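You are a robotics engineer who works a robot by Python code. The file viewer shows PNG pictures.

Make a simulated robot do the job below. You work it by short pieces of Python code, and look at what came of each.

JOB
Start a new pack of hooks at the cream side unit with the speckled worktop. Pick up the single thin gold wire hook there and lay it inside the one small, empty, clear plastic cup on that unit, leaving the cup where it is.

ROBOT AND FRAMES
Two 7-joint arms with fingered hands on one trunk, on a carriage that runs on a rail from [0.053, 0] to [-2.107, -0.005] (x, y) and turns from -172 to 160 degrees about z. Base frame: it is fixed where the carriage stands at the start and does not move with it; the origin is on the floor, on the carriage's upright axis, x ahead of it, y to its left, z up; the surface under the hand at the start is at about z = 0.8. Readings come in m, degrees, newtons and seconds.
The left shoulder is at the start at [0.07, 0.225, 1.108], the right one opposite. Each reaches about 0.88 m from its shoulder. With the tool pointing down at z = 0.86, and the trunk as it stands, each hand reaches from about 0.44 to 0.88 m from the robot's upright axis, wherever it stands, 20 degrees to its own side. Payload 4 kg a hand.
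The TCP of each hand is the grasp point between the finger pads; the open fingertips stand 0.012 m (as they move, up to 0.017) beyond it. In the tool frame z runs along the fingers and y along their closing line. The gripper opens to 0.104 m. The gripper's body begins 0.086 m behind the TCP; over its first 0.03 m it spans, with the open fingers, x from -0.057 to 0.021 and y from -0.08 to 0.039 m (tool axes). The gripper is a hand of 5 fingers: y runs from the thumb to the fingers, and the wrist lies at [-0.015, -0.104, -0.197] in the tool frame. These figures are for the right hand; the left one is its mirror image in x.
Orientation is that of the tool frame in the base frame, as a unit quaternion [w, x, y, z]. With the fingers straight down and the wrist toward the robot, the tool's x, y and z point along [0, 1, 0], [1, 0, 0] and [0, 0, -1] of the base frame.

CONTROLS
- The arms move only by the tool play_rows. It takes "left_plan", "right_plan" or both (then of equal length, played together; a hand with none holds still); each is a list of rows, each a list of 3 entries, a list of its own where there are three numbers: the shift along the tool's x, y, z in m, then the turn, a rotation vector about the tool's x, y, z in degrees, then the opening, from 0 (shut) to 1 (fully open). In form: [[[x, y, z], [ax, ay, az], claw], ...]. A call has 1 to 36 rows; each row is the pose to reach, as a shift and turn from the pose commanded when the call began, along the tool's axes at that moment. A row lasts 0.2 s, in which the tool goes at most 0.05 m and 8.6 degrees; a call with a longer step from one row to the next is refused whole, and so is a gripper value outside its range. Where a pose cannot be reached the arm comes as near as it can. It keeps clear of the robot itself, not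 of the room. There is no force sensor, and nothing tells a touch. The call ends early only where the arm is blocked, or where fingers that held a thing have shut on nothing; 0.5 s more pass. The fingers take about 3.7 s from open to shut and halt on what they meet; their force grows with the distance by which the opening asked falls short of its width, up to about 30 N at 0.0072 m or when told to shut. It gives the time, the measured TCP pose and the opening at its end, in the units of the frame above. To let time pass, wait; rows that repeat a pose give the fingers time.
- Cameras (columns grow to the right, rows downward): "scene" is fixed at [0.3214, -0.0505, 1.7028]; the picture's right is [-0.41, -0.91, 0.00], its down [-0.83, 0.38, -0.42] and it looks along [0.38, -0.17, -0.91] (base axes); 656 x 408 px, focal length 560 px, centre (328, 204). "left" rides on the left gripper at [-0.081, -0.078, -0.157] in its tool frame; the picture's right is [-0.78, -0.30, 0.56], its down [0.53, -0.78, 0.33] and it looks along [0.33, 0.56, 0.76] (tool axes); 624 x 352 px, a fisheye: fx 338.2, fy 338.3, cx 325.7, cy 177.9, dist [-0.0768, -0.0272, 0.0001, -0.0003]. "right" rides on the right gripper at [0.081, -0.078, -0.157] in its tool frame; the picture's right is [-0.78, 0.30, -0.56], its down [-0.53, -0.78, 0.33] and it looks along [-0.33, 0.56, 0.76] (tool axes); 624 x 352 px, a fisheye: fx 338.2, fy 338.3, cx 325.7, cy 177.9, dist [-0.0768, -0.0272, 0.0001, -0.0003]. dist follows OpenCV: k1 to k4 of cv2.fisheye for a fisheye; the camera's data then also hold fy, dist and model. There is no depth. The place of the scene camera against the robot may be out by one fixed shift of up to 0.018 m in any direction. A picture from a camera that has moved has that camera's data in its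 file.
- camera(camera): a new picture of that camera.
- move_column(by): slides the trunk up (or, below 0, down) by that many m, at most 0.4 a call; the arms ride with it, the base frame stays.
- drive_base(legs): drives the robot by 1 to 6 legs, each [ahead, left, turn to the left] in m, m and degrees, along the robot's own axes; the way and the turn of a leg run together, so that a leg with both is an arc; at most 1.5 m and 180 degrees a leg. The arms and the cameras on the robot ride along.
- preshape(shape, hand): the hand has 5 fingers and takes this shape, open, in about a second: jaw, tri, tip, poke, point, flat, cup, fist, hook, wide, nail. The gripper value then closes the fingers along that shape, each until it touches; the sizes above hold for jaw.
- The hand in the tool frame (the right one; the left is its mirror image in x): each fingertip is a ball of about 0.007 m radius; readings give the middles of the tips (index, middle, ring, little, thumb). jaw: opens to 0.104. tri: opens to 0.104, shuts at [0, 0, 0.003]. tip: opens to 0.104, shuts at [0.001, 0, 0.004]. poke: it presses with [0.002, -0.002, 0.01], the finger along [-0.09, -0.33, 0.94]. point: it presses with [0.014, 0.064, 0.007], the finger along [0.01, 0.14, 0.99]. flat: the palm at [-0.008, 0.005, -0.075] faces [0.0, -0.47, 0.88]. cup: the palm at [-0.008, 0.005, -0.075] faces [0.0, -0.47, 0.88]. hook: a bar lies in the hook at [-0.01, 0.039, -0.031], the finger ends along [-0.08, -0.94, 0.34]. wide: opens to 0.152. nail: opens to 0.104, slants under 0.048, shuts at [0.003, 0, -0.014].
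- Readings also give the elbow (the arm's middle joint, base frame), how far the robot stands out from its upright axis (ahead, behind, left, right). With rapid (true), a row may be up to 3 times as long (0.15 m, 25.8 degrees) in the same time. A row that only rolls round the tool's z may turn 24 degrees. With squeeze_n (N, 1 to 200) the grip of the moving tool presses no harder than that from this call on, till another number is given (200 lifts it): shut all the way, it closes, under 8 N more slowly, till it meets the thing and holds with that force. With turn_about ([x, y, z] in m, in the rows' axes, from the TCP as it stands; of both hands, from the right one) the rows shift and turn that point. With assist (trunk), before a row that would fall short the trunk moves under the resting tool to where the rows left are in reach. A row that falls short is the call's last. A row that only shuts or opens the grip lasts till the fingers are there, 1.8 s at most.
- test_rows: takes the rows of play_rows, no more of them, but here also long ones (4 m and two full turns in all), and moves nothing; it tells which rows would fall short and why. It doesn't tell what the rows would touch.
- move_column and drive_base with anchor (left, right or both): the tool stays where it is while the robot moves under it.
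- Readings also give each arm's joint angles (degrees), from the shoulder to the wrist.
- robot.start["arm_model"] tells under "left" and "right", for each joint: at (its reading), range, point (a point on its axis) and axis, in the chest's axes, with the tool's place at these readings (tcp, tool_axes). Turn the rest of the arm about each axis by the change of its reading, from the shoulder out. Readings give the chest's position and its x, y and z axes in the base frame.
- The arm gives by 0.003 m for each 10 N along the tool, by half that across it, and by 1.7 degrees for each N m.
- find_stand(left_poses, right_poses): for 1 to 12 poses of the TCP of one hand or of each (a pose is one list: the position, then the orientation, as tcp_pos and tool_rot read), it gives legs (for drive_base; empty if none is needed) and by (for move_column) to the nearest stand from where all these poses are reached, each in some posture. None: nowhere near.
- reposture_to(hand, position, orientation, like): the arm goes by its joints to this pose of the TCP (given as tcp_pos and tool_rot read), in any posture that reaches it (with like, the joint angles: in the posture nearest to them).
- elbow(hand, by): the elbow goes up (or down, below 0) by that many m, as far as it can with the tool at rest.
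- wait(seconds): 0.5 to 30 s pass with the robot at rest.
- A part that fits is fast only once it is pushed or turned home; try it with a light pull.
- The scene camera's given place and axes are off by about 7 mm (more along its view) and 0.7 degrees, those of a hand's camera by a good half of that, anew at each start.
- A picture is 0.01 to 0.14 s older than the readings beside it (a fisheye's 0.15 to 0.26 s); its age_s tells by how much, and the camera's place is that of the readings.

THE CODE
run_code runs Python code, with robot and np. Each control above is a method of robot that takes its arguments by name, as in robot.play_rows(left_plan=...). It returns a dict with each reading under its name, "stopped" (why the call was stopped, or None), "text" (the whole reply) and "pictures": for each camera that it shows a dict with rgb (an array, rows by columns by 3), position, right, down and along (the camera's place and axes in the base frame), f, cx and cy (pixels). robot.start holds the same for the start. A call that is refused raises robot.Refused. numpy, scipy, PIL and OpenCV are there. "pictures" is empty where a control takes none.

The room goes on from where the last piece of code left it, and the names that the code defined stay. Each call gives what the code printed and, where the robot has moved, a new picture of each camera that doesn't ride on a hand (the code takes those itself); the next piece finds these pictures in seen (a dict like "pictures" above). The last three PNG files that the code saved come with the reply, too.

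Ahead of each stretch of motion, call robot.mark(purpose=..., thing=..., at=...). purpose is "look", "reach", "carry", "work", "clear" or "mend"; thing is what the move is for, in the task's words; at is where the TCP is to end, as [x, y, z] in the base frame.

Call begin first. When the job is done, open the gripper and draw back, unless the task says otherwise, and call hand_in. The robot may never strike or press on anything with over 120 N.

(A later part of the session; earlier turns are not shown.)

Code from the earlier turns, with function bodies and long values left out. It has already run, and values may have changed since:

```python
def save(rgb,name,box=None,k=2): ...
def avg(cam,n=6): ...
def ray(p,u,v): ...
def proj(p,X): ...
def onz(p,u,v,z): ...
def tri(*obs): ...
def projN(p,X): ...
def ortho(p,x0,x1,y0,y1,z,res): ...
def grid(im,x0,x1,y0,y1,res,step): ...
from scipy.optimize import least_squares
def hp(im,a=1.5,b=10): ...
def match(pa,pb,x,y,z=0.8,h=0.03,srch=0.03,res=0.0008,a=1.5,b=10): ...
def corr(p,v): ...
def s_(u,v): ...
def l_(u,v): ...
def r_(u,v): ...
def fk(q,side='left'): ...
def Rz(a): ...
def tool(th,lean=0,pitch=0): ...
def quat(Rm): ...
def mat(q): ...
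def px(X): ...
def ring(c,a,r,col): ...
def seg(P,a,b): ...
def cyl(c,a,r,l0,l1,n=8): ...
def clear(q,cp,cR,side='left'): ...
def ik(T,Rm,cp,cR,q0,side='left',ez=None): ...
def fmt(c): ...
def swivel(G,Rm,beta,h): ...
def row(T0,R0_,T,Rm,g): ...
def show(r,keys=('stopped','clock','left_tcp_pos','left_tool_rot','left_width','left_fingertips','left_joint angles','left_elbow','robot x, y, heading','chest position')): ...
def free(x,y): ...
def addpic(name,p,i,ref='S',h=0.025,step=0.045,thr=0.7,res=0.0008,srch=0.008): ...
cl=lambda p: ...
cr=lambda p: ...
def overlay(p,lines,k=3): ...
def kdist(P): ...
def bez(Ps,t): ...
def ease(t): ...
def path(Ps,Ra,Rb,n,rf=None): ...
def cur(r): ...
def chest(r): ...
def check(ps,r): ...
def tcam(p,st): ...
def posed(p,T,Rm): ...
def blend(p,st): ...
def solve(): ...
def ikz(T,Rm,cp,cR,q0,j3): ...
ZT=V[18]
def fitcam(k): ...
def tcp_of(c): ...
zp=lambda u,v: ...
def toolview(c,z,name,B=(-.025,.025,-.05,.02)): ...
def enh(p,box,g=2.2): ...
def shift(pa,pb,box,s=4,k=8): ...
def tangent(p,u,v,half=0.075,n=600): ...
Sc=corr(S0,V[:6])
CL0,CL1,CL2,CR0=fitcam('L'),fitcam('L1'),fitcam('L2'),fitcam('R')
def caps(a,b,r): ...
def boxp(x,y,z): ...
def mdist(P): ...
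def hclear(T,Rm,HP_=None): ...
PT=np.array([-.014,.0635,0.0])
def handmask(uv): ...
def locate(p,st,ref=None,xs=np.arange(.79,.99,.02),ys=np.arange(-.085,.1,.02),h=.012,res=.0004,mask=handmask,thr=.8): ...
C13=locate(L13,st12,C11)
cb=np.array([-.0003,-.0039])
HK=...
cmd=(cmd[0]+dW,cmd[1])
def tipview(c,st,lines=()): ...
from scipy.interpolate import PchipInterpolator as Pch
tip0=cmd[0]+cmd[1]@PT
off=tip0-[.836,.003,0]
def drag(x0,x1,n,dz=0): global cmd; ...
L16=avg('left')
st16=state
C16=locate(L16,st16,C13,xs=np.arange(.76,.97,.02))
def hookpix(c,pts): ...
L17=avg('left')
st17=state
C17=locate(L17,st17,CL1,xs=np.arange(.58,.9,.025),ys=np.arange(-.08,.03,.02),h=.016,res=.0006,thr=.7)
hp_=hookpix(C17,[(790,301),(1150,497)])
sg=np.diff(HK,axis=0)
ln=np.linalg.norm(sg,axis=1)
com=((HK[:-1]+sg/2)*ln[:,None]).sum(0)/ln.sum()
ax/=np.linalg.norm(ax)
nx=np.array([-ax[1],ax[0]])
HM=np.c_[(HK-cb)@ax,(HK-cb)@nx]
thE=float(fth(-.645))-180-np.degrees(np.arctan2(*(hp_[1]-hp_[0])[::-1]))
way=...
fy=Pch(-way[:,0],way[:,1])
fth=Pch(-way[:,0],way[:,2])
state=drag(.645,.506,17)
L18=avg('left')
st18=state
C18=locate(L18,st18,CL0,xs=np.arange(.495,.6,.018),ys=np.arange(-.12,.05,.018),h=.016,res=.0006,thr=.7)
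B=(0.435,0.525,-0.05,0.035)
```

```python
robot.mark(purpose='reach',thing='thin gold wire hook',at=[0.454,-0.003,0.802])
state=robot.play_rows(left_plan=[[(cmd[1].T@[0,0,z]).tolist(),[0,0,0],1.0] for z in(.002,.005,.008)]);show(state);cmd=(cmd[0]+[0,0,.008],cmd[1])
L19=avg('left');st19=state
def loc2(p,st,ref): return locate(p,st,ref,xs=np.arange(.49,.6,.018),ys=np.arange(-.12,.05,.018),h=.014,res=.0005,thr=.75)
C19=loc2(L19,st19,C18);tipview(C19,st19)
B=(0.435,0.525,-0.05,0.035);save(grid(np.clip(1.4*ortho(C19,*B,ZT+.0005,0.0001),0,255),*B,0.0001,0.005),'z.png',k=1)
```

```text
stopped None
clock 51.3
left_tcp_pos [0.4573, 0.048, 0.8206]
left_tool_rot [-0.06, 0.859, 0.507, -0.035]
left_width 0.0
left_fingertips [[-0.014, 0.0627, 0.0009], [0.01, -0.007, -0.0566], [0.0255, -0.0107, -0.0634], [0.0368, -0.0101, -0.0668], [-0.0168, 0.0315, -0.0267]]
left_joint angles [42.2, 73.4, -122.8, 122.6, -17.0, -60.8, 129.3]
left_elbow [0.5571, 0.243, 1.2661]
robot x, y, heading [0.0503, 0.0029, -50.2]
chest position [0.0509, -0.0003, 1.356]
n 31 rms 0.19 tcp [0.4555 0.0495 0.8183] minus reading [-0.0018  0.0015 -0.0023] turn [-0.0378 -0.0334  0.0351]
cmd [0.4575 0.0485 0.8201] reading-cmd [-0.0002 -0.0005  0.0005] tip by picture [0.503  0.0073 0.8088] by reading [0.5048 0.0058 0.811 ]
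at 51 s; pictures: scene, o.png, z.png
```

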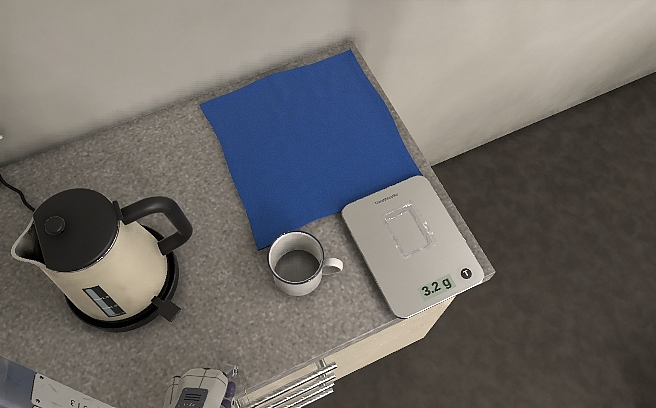

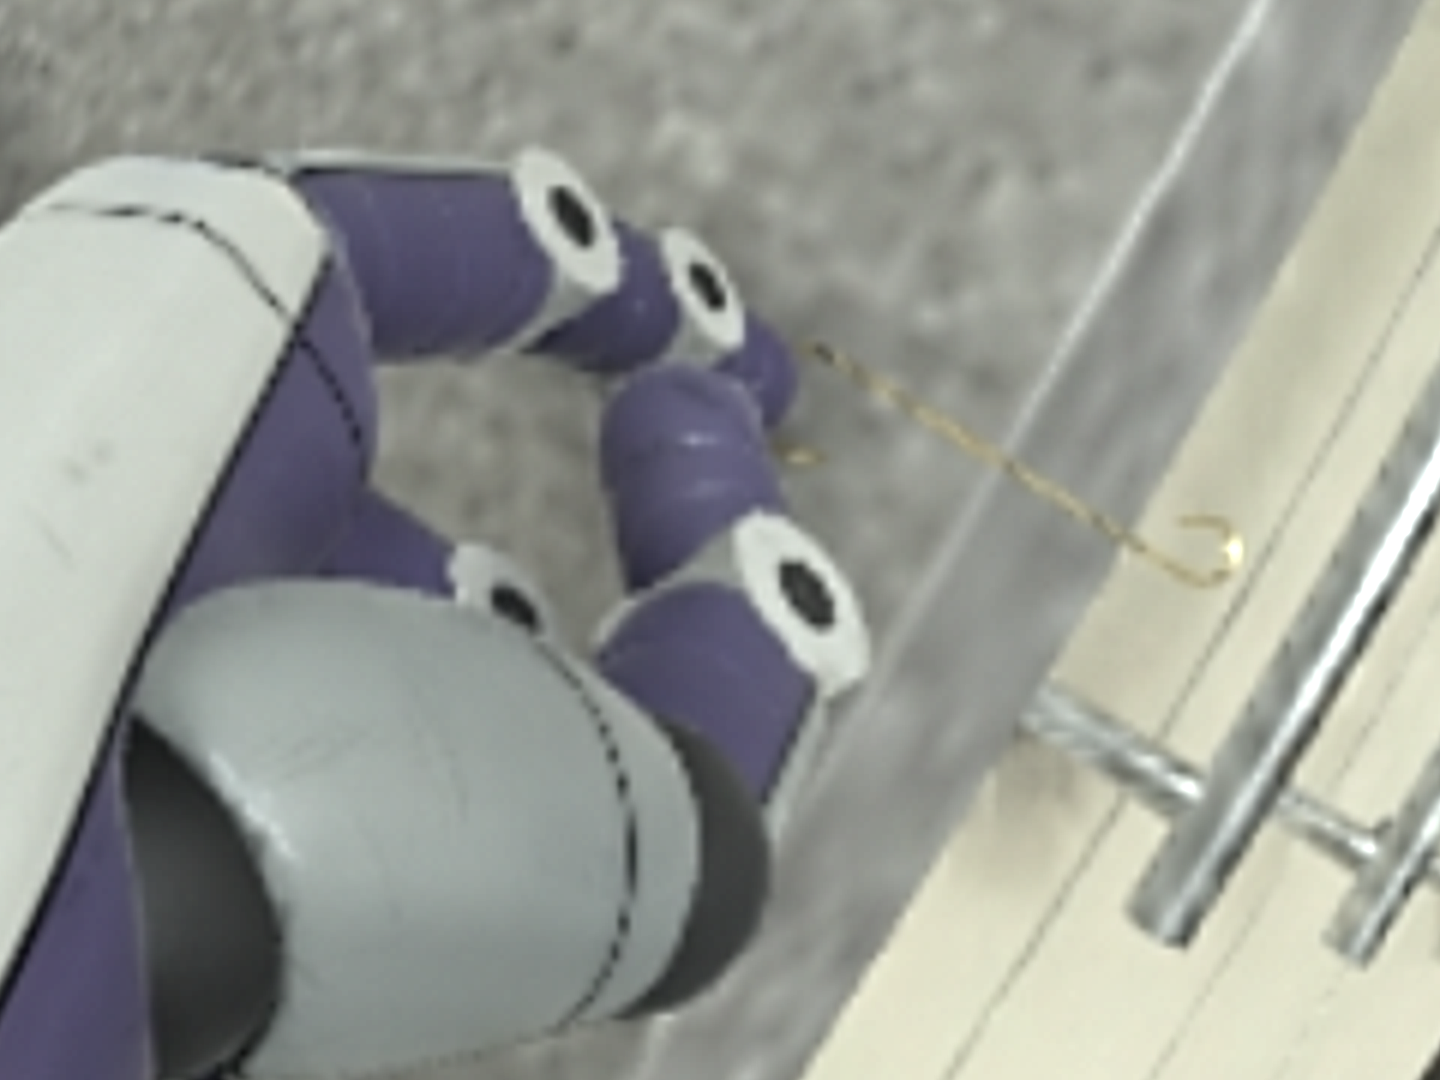

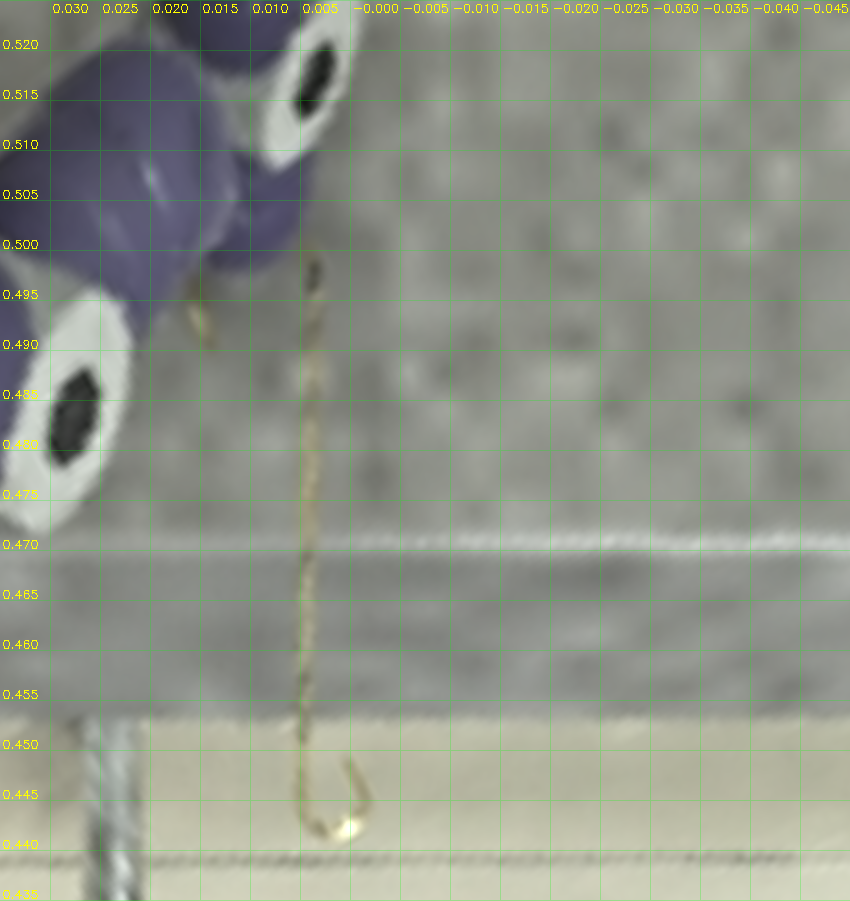

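```python
S19=avg('scene');print(S19['age_s'],L19['age_s'])
save(np.clip(S19['rgb']*1.3,0,255),'s.png',(195,345,285,408),12)
state=robot.wait(seconds=0.5);show(state)
L20=avg('left');st20=state;C20=loc2(L20,st20,C18);tipview(C20,st20)
save(grid(np.clip(1.4*ortho(C20,*B,ZT+.0005,0.0001),0,255),*B,0.0001,0.005),'z.png',k=1)
```

```text
0.054 0.237
stopped None
clock 51.8
left_tcp_pos [0.4574, 0.048, 0.8207]
left_tool_rot [-0.059, 0.859, 0.507, -0.035]
left_width 0.0
left_fingertips [[-0.0142, 0.0633, 0.0002], [0.01, -0.007, -0.0566], [0.0255, -0.0107, -0.0634], [0.0368, -0.0101, -0.0668], [-0.0168, 0.0315, -0.0267]]
left_joint angles [42.2, 73.4, -122.8, 122.6, -17.0, -60.8, 129.3]
left_elbow [0.5571, 0.243, 1.2661]
robot x, y, heading [0.0503, 0.0029, -50.2]
chest position [0.0508, -0.0002, 1.356]
n 31 rms 0.17 tcp [0.4555 0.0491 0.8184] minus reading [-0.0019  0.0011 -0.0023] turn [0.0583 0.0949 0.0309]
cmd [0.4575 0.0485 0.8201] reading-cmd [-0.0001 -0.0005  0.0006] tip by picture [0.5035 0.0065 0.8094] by reading [0.5054 0.0053 0.8118]
at 52 s; pictures: scene, s.png, o.png, z.png
```

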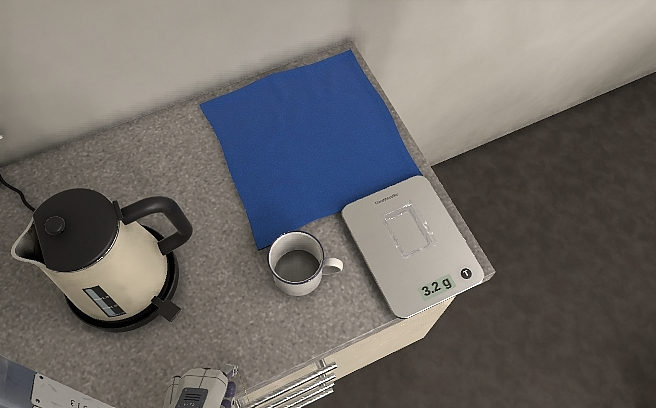

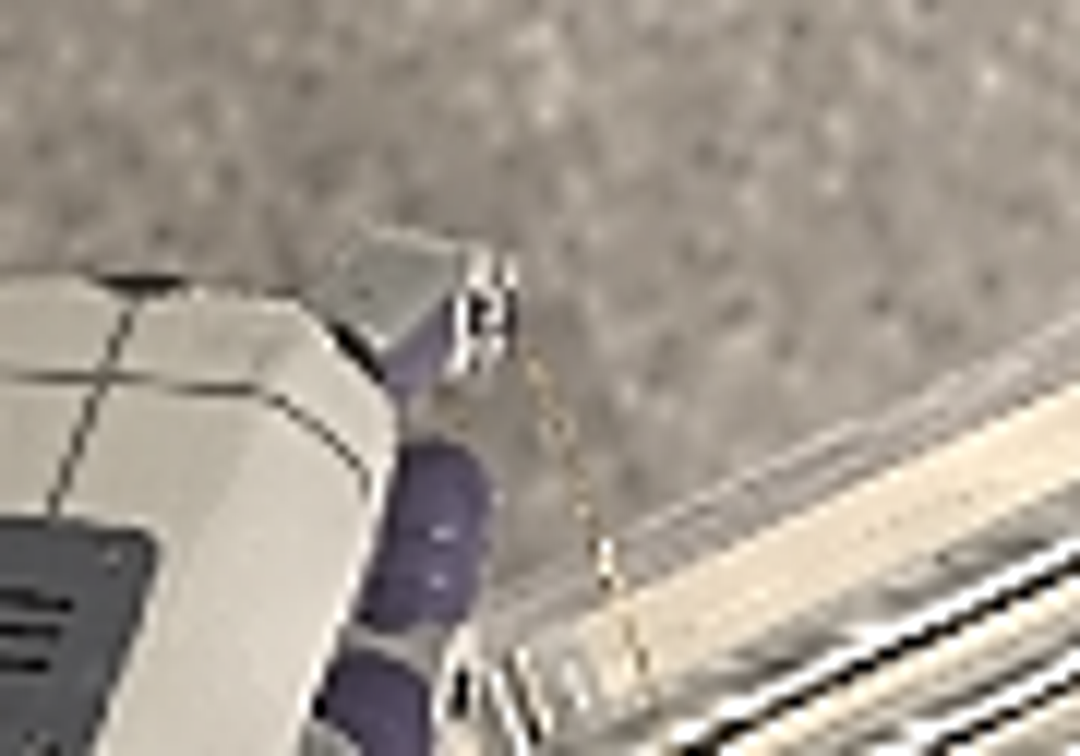

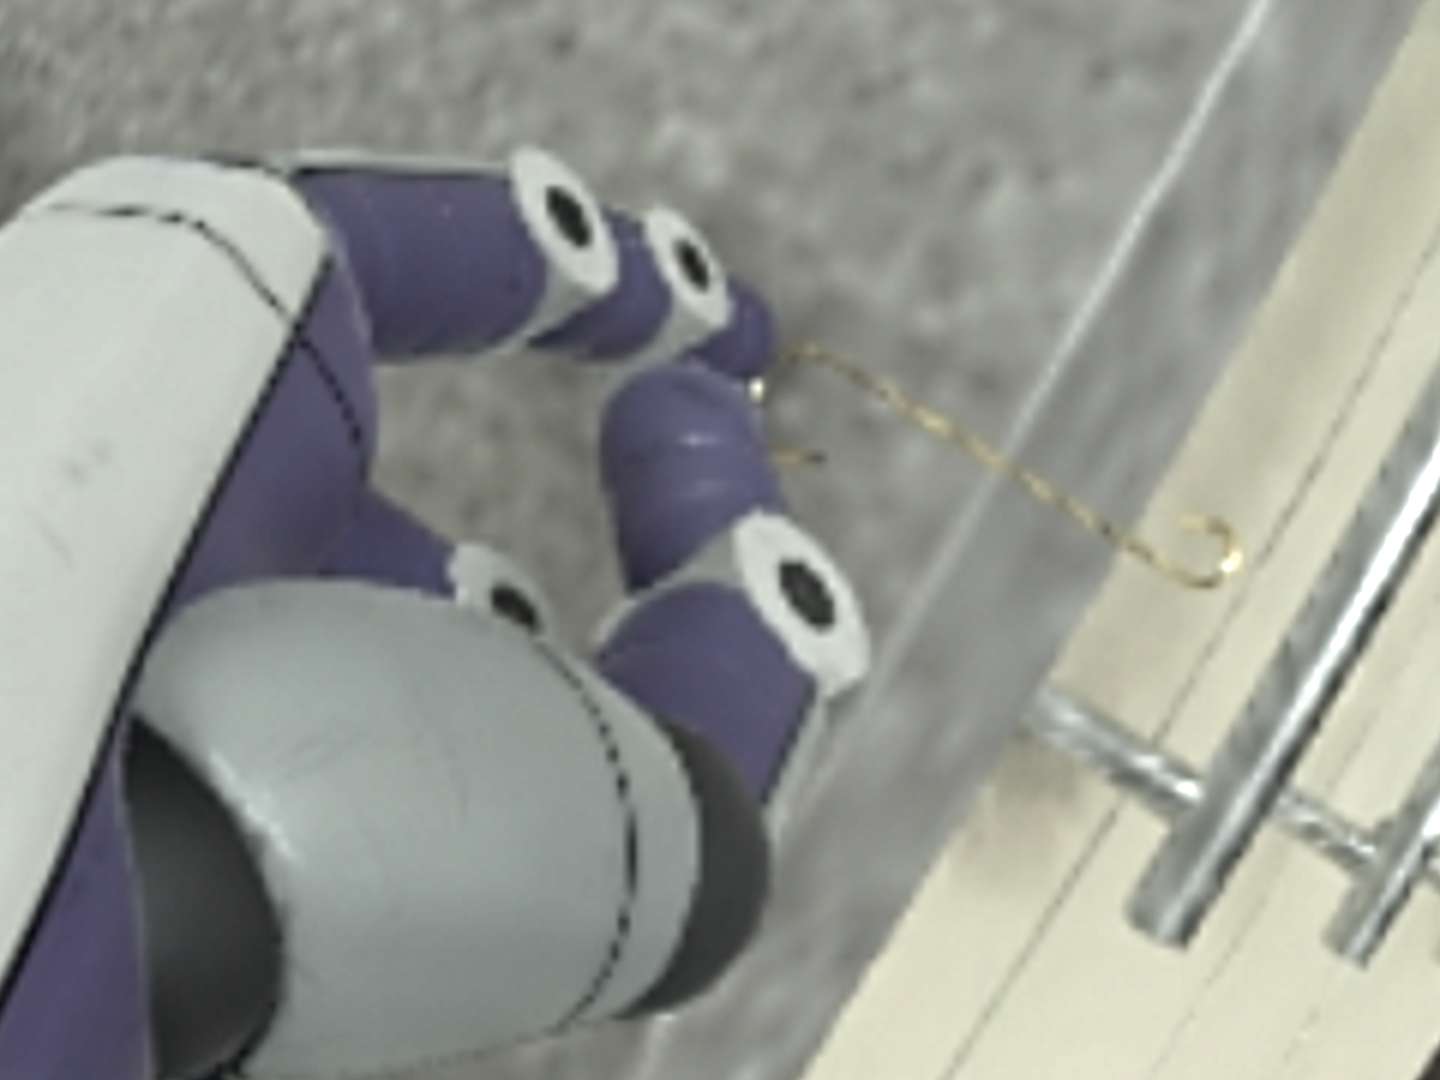

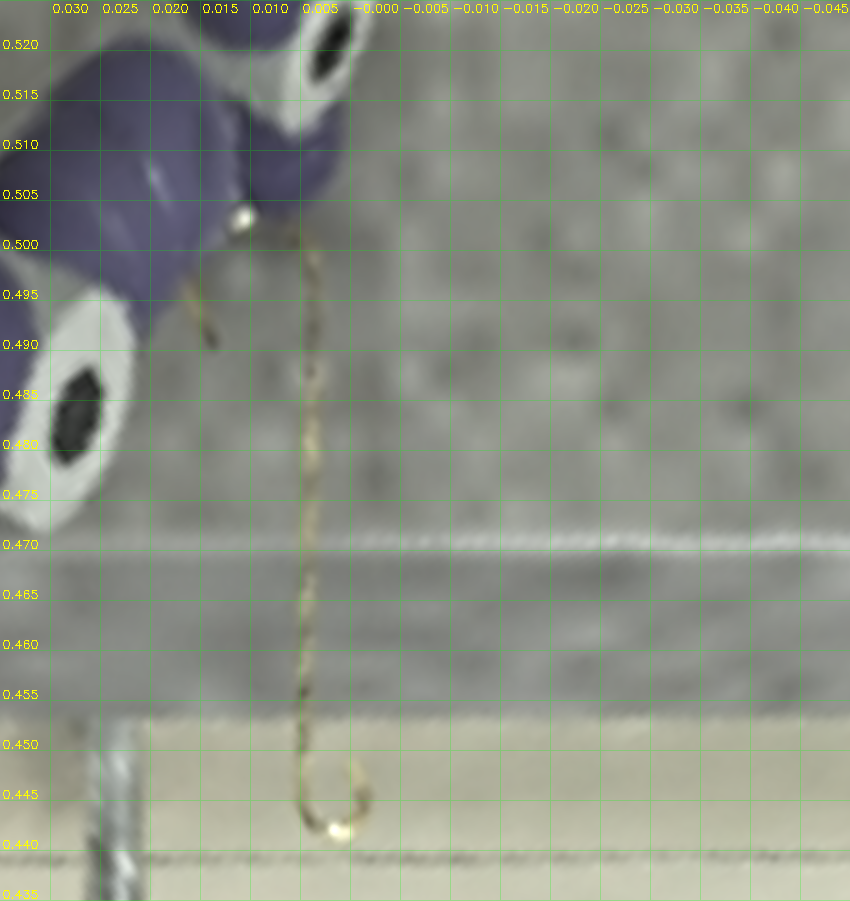

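```python
RE=tool(-91);GE=np.array([.4605,.004,.832])
robot.mark(purpose='reach',thing='thin gold wire hook',at=[0.4605,0.004,0.802])
ps=path([cmd[0],cmd[0]+[0,0,.03],GE+[0,.005,.005],GE],cmd[1],RE,12,lambda t:ease(max(0,(t-.06)/.94)))
check(ps[::3]+ps[-1:],state);print([round(float((T+Rm@PT)[2]),3) for T,Rm in ps])
rows=[row(cmd[0],cmd[1],T,Rm,1.0) for T,Rm in ps];tr=robot.test_rows(left_plan=rows)['text'];print(tr[:60]);assert tr.startswith('every row')
state=robot.play_rows(left_plan=rows);cmd=ps[-1]
if not state['stopped']: state=robot.preshape(shape='tip',hand='left')
show(state)
L21=avg('left');st21=state;save(L21['rgb'],'l.png')
```

```text
[0.457 0.048 0.822] 0.0 {'wrist': 0.226, 'fore': 0.185, 'flange': 0.192, 'palm': 0.13, 'cam': 0.294, 'elbow': array([0.558, 0.246, 1.267])} tips 0.141
[0.458 0.042 0.836] 0.0 {'wrist': 0.219, 'fore': 0.19, 'flange': 0.186, 'palm': 0.134, 'cam': 0.297, 'elbow': array([0.555, 0.26 , 1.285])} tips 0.141
[0.46  0.02  0.838] 0.0 {'wrist': 0.192, 'fore': 0.175, 'flange': 0.171, 'palm': 0.155, 'cam': 0.291, 'elbow': array([0.554, 0.266, 1.297])} tips 0.151
[0.46  0.006 0.833] 0.0 {'wrist': 0.154, 'fore': 0.149, 'flange': 0.157, 'palm': 0.146, 'cam': 0.27, 'elbow': array([0.556, 0.263, 1.299])} tips 0.168
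[0.46  0.004 0.832] 0.0 {'wrist': 0.143, 'fore': 0.142, 'flange': 0.149, 'palm': 0.14, 'cam': 0.263, 'elbow': array([0.556, 0.263, 1.298])} tips 0.173
[0.813, 0.818, 0.823, 0.829, 0.833, 0.835, 0.835, 0.834, 0.833, 0.833, 0.832, 0.832]
every row is in reach
left fingertips at the last pose, as n
stopped None
clock 55.6
left_tcp_pos [0.4601, 0.0035, 0.8307]
left_tool_rot [0.001, 1.0, -0.009, 0.001]
left_width 0.091
left_fingertips [[-0.0008, 0.0581, 0.0028], [0.0091, -0.0046, -0.0478], [0.0243, -0.0082, -0.0561], [0.0371, -0.01, -0.0623], [-0.0008, -0.0552, 0.0027]]
left_joint angles [46.6, 80.0, -119.2, 114.9, -50.5, -17.0, 104.2]
left_elbow [0.5558, 0.267, 1.2959]
robot x, y, heading [0.0503, 0.0029, -50.2]
chest position [0.0509, -0.0002, 1.356]
at 57 s; pictures: scene, l.png
```

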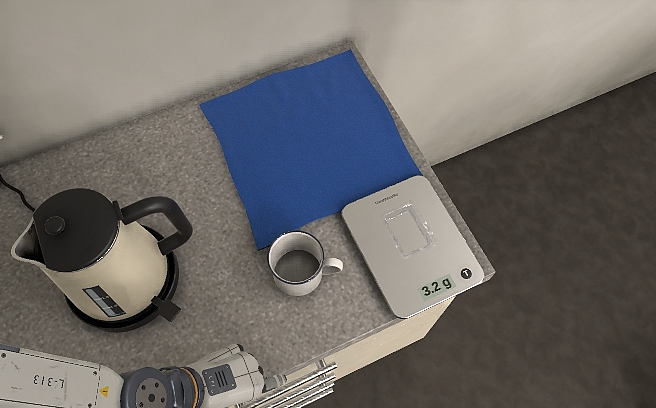

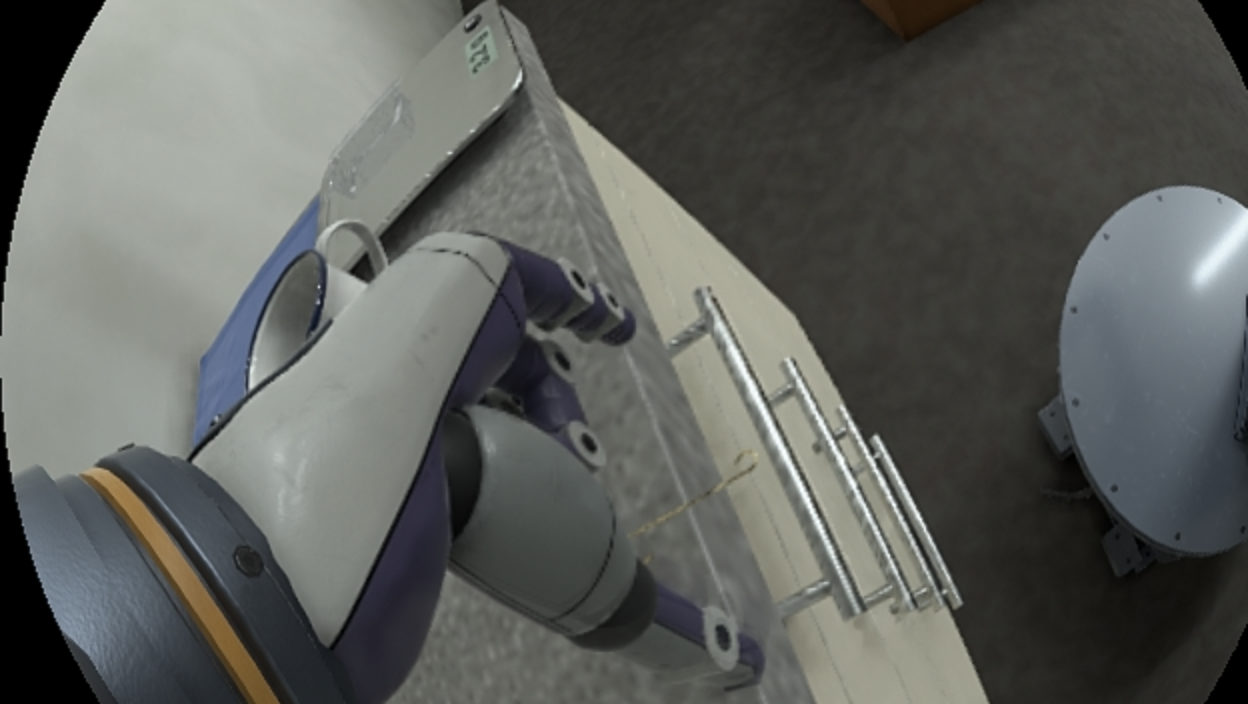

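```python
# pose check from the edge line and the hook itself, as little of the top is in view
c=cl(blend(L21,st21));Tb,Rb=tcp_of(c)
print('blend tcp',Tb,'edge',onz(c,350,271,ZT),'shank',onz(c,345,251,ZT),onz(c,371,236,ZT))
toolview(c,ZT+.0005,'o.png',B=(-.025,.025,-.03,.045))
```

```text
blend tcp [0.4596 0.0034 0.8309] edge [0.4726 0.0157 0.7981] shank [0.4707 0.0011 0.7981] [0.4493 0.0016 0.7981]
at 57 s; pictures: o.png
```

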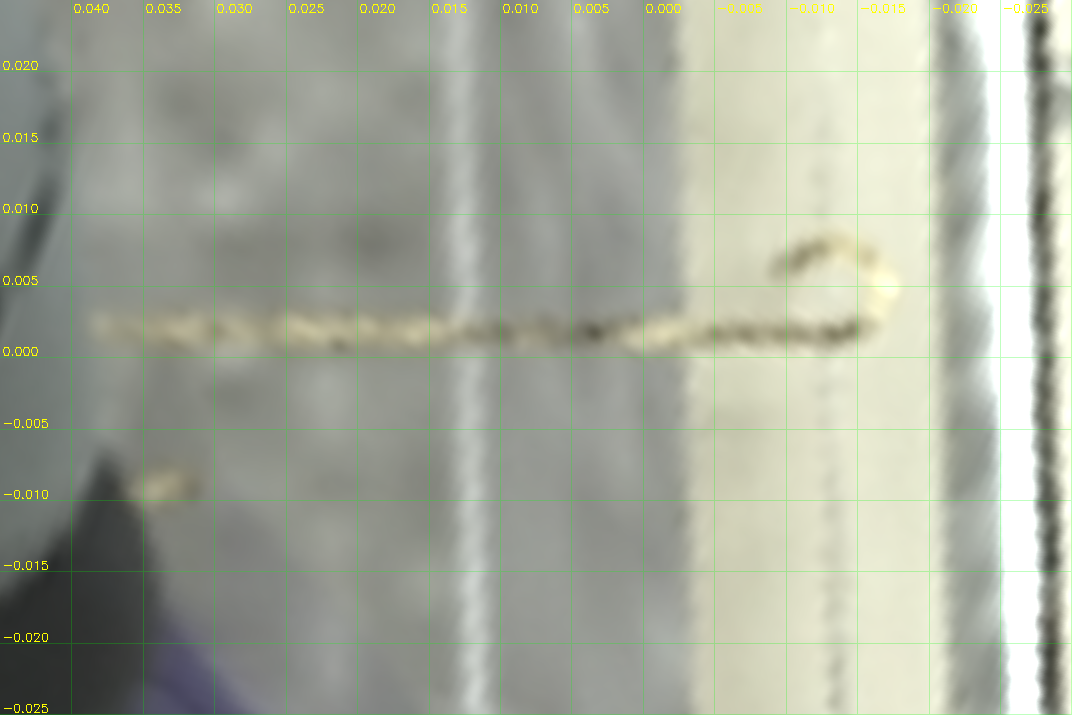

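```python
d=np.array([0,.0012,.0297]);n=12
state=robot.play_rows(left_plan=[[(d*ease(i/n)).tolist(),[0,0,0],max(.28,1-.72*i/10)] for i in range(1,n+1)]);show(state);cmd=(cmd[0]+cmd[1]@d,cmd[1])
L22=avg('left');st22=state;save(np.clip(L22['rgb']*1.3,0,255),'z.png',(250,130,450,330),5)
c=cl(blend(L22,st22));print('blend tcp',tcp_of(c)[0],'cmd',cmd[0])
toolview(c,ZT+.0005,'o.png',B=(-.03,.03,-.03,.045))
```

```text
stopped None
clock 62.2
left_tcp_pos [0.4608, 0.0024, 0.8018]
left_tool_rot [0.001, 1.0, -0.009, 0.001]
left_width 0.0273
left_fingertips [[0.001, 0.0202, 0.0041], [0.0086, -0.0043, -0.0467], [0.0253, -0.0075, -0.0556], [0.0359, -0.0077, -0.0621], [-0.0003, -0.0224, 0.003]]
left_joint angles [45.1, 75.1, -120.6, 109.5, -58.2, -19.3, 113.2]
left_elbow [0.5596, 0.2465, 1.275]
robot x, y, heading [0.0503, 0.0029, -50.2]
chest position [0.0508, -0.0002, 1.3557]
blend tcp [0.4605 0.0024 0.802 ] cmd [0.4605 0.0028 0.8023]
at 62 s; pictures: scene, z.png, o.png
```

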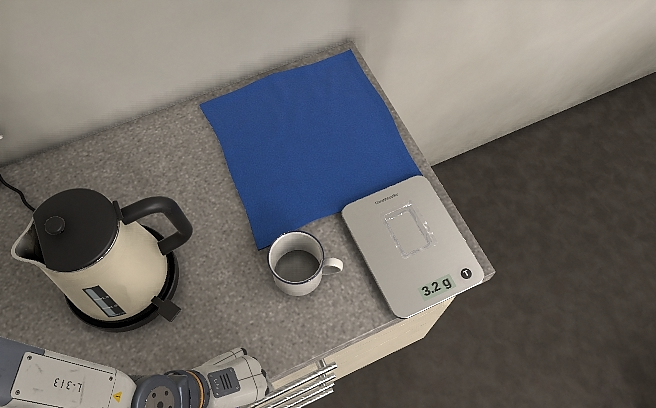

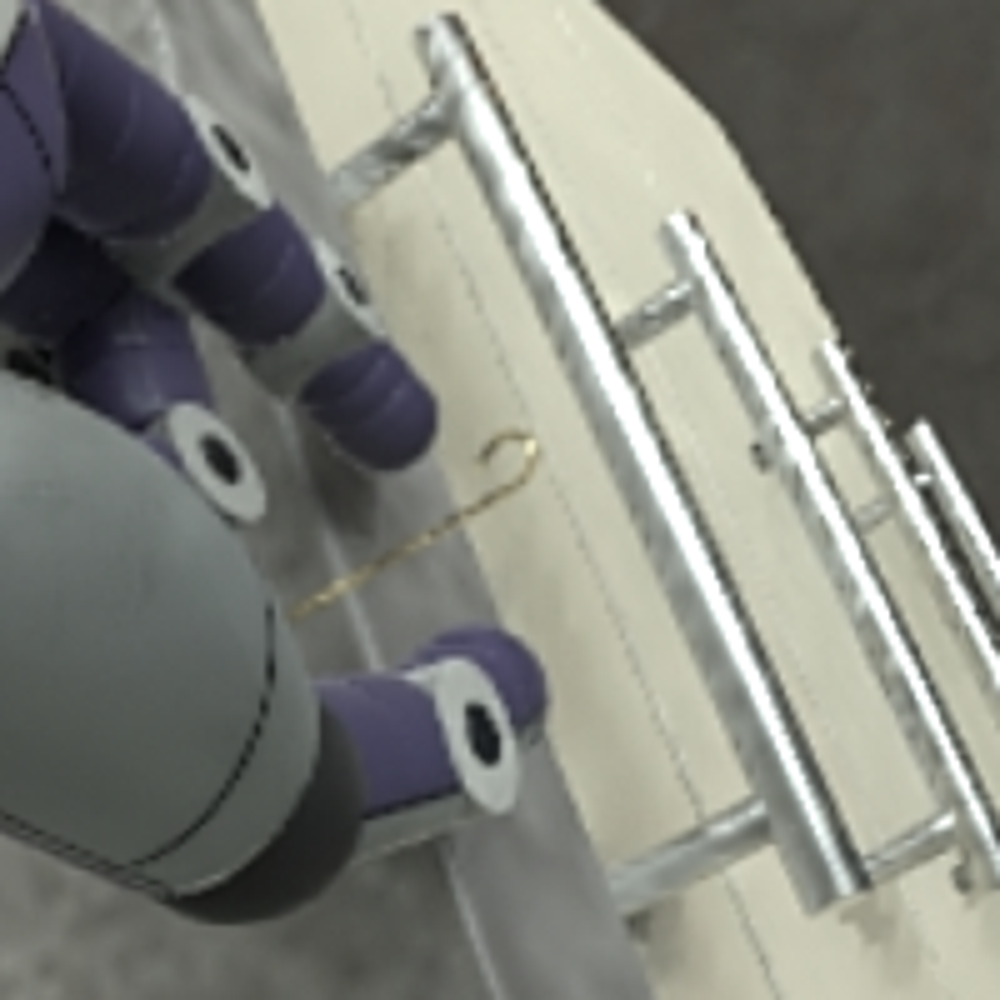

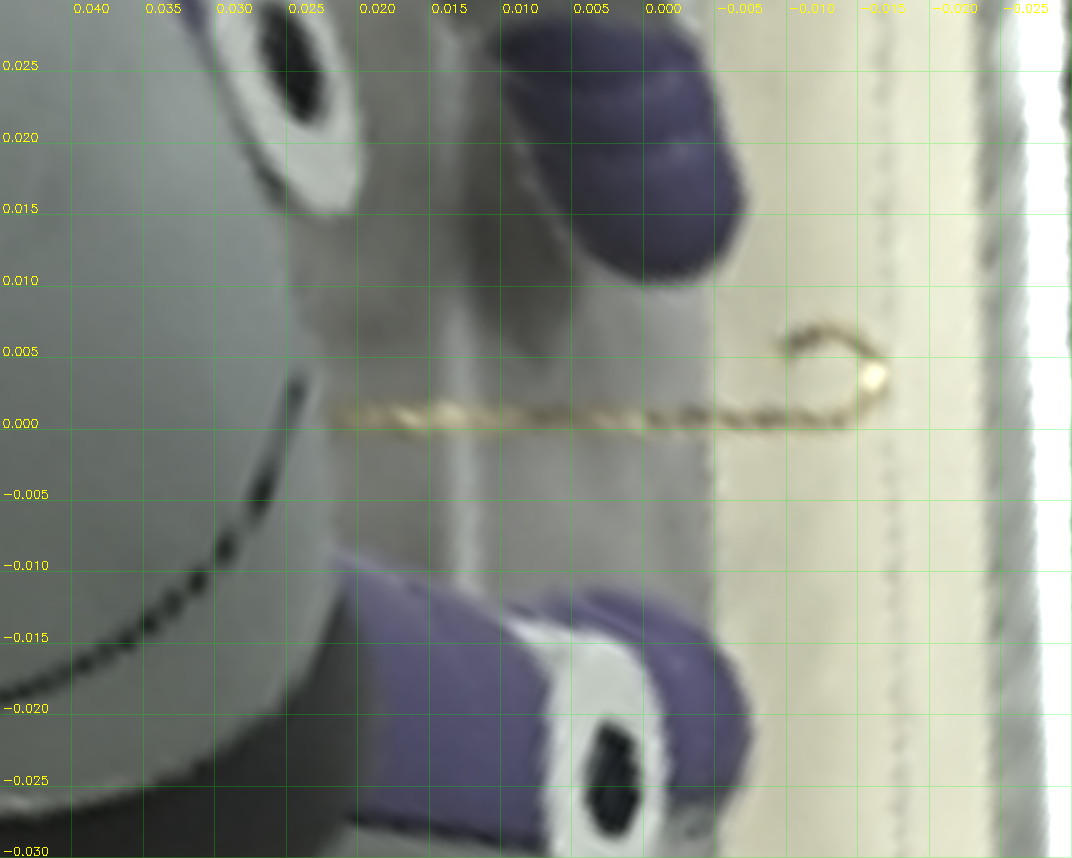

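```python
save(L22['rgb'],'l.png')
def locate3(p,st,ref,pts,h=.012,res=.0006,thr=.7):
    c=cl(blend(p,st))
    for it in range(2):
        Xs=[];U=[]
        for x,y in pts:
            uv=proj(c,[x,y,ZT])
            if not(10<uv[1]<338 and uv[0]<605): continue
            m,d=match(ref,c,x,y,ZT,h,.005 if it==0 else .003,res)
            if m>thr: Xs.append([x,y,ZT]);U.append(proj(c,[x+d[0],y+d[1],ZT]));it or print(round(x,3),round(y,3),round(m,2),d)
        o=least_squares(lambda v:np.r_[(projN(corr(c,v),Xs)-U).ravel()/.15,v[:3]/.003,v[3:]/.002],np.zeros(6),x_scale=.001,loss='soft_l1');c=corr(c,o.x)
    T,Rm=tcp_of(c);print('n',len(Xs),'tcp',T,'above top',T[2]-ZT);return c
C22=locate3(L22,st22,Sc,[(x,y) for x in(.488,.5,.515) for y in list(np.arange(-.2,-.07,.02))+list(np.arange(.04,.1,.012))])
```

```text
0.488 -0.2 0.94 [ 0.0029 -0.004 ]
0.488 -0.18 0.95 [ 0.0028 -0.0038]
0.488 -0.16 0.96 [ 0.0028 -0.0037]
0.5 -0.2 0.95 [ 0.0029 -0.0038]
0.5 -0.18 0.92 [ 0.0029 -0.0039]
0.515 -0.2 0.94 [ 0.0029 -0.004 ]
n 6 tcp [0.4583 0.0051 0.8013] above top 0.0032249251432983073
at 62 s; pictures: l.png
```

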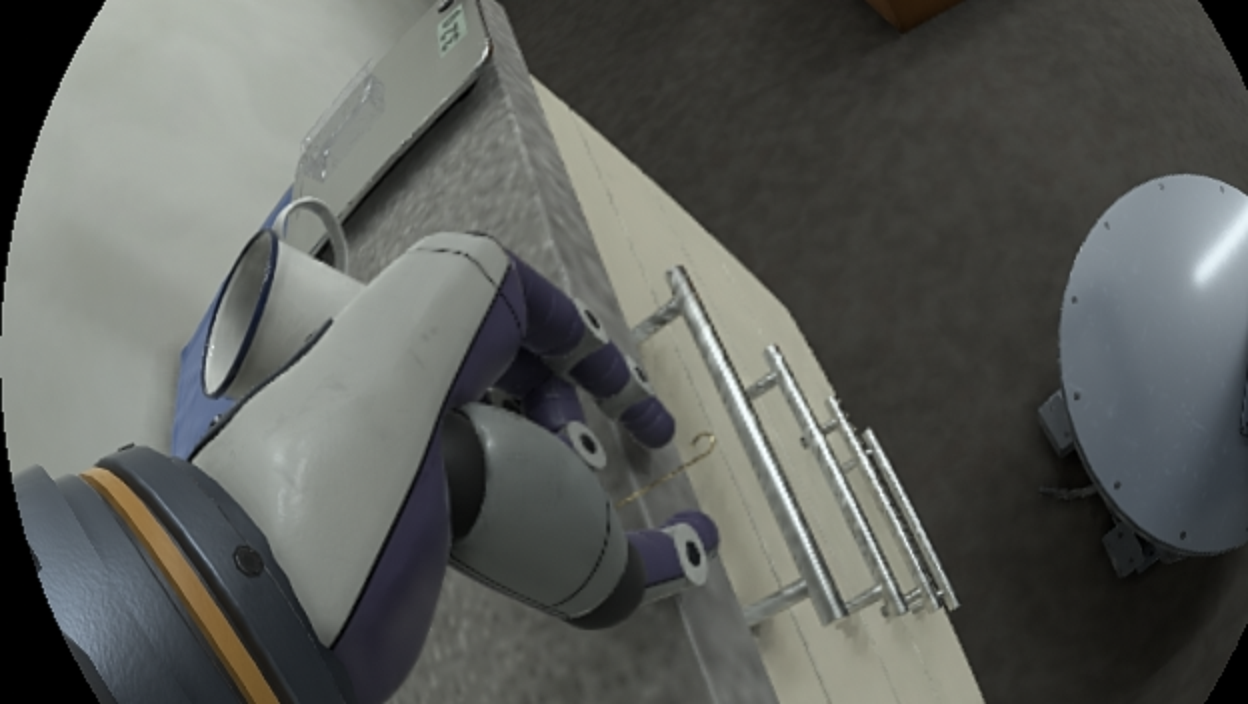

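```python
state=robot.play_rows(left_plan=[[[0,0,0],[0,0,0],0.0]]*7,squeeze_n=5);show(state)
L23=avg('left');st23=state;save(np.clip(L23['rgb']*1.3,0,255),'z.png',(270,170,410,290),8)
```

```text
stopped None
clock 64.9
left_tcp_pos [0.4609, 0.0024, 0.8019]
left_tool_rot [0.001, 1.0, -0.009, 0.001]
left_width 0.0
left_fingertips [[-0.0025, 0.0006, 0.0032], [0.0093, -0.0024, -0.0577], [0.0246, -0.0049, -0.0643], [0.0371, -0.005, -0.0686], [0.0012, -0.007, 0.0026]]
left_joint angles [45.1, 75.1, -120.6, 109.5, -58.2, -19.3, 113.2]
left_elbow [0.5615, 0.247, 1.2757]
robot x, y, heading [0.0503, 0.0029, -50.2]
chest position [0.0508, -0.0002, 1.3557]
at 65 s; pictures: scene, z.png
```

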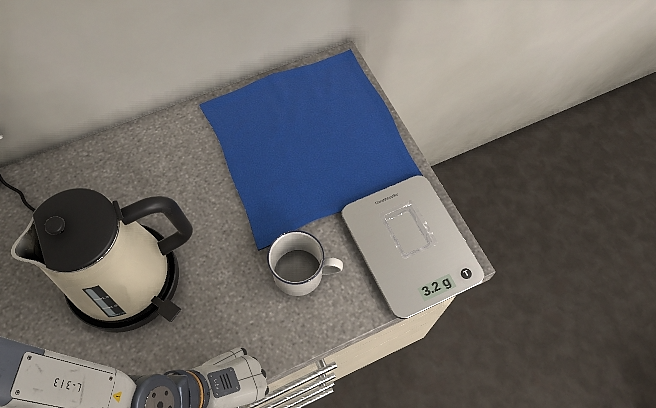

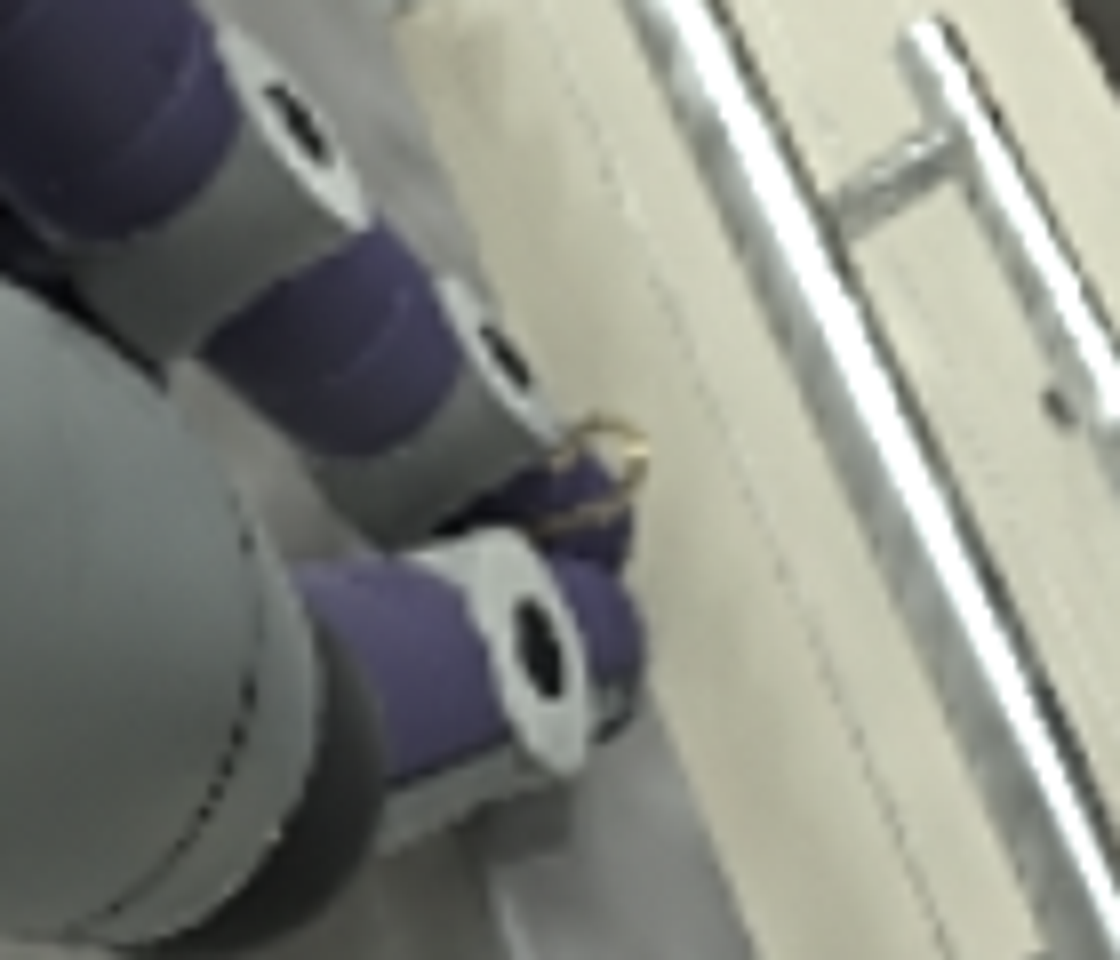

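```python
robot.mark(purpose='carry',thing='thin gold wire hook',at=[0.575,-0.335,0.84])
state=robot.play_rows(left_plan=[[p,[0,0,0],0.0] for p in([.0003,0,-.002],[.001,0,-.005],[.002,0,-.008],[.003,0,-.0105],[.0035,0,-.0115])]);show(state);cmd=(cmd[0]+cmd[1]@[.0035,0,-.0115],cmd[1])
L24=avg('left');st24=state;save(np.hstack([np.clip(p['rgb'][170:320,260:380]*1.4,0,255) for p in(L23,L24)]),'z.png',k=8)
S24=avg('scene');save(np.clip(S24['rgb']*1.3,0,255),'s.png',(185,335,295,408),10)
```

```text
stopped None
clock 66.3
left_tcp_pos [0.4631, 0.003, 0.8134]
left_tool_rot [0.001, 1.0, -0.009, 0.002]
left_width 0.0
left_fingertips [[-0.0025, 0.0006, 0.0032], [0.0093, -0.0024, -0.0577], [0.0246, -0.0049, -0.0643], [0.0371, -0.005, -0.0686], [0.0012, -0.007, 0.0026]]
left_joint angles [46.6, 77.1, -120.8, 111.4, -56.0, -18.0, 110.8]
left_elbow [0.5592, 0.2554, 1.2846]
robot x, y, heading [0.0503, 0.0029, -50.2]
chest position [0.0509, -0.0002, 1.3557]
at 66 s; pictures: scene, z.png, s.png
```

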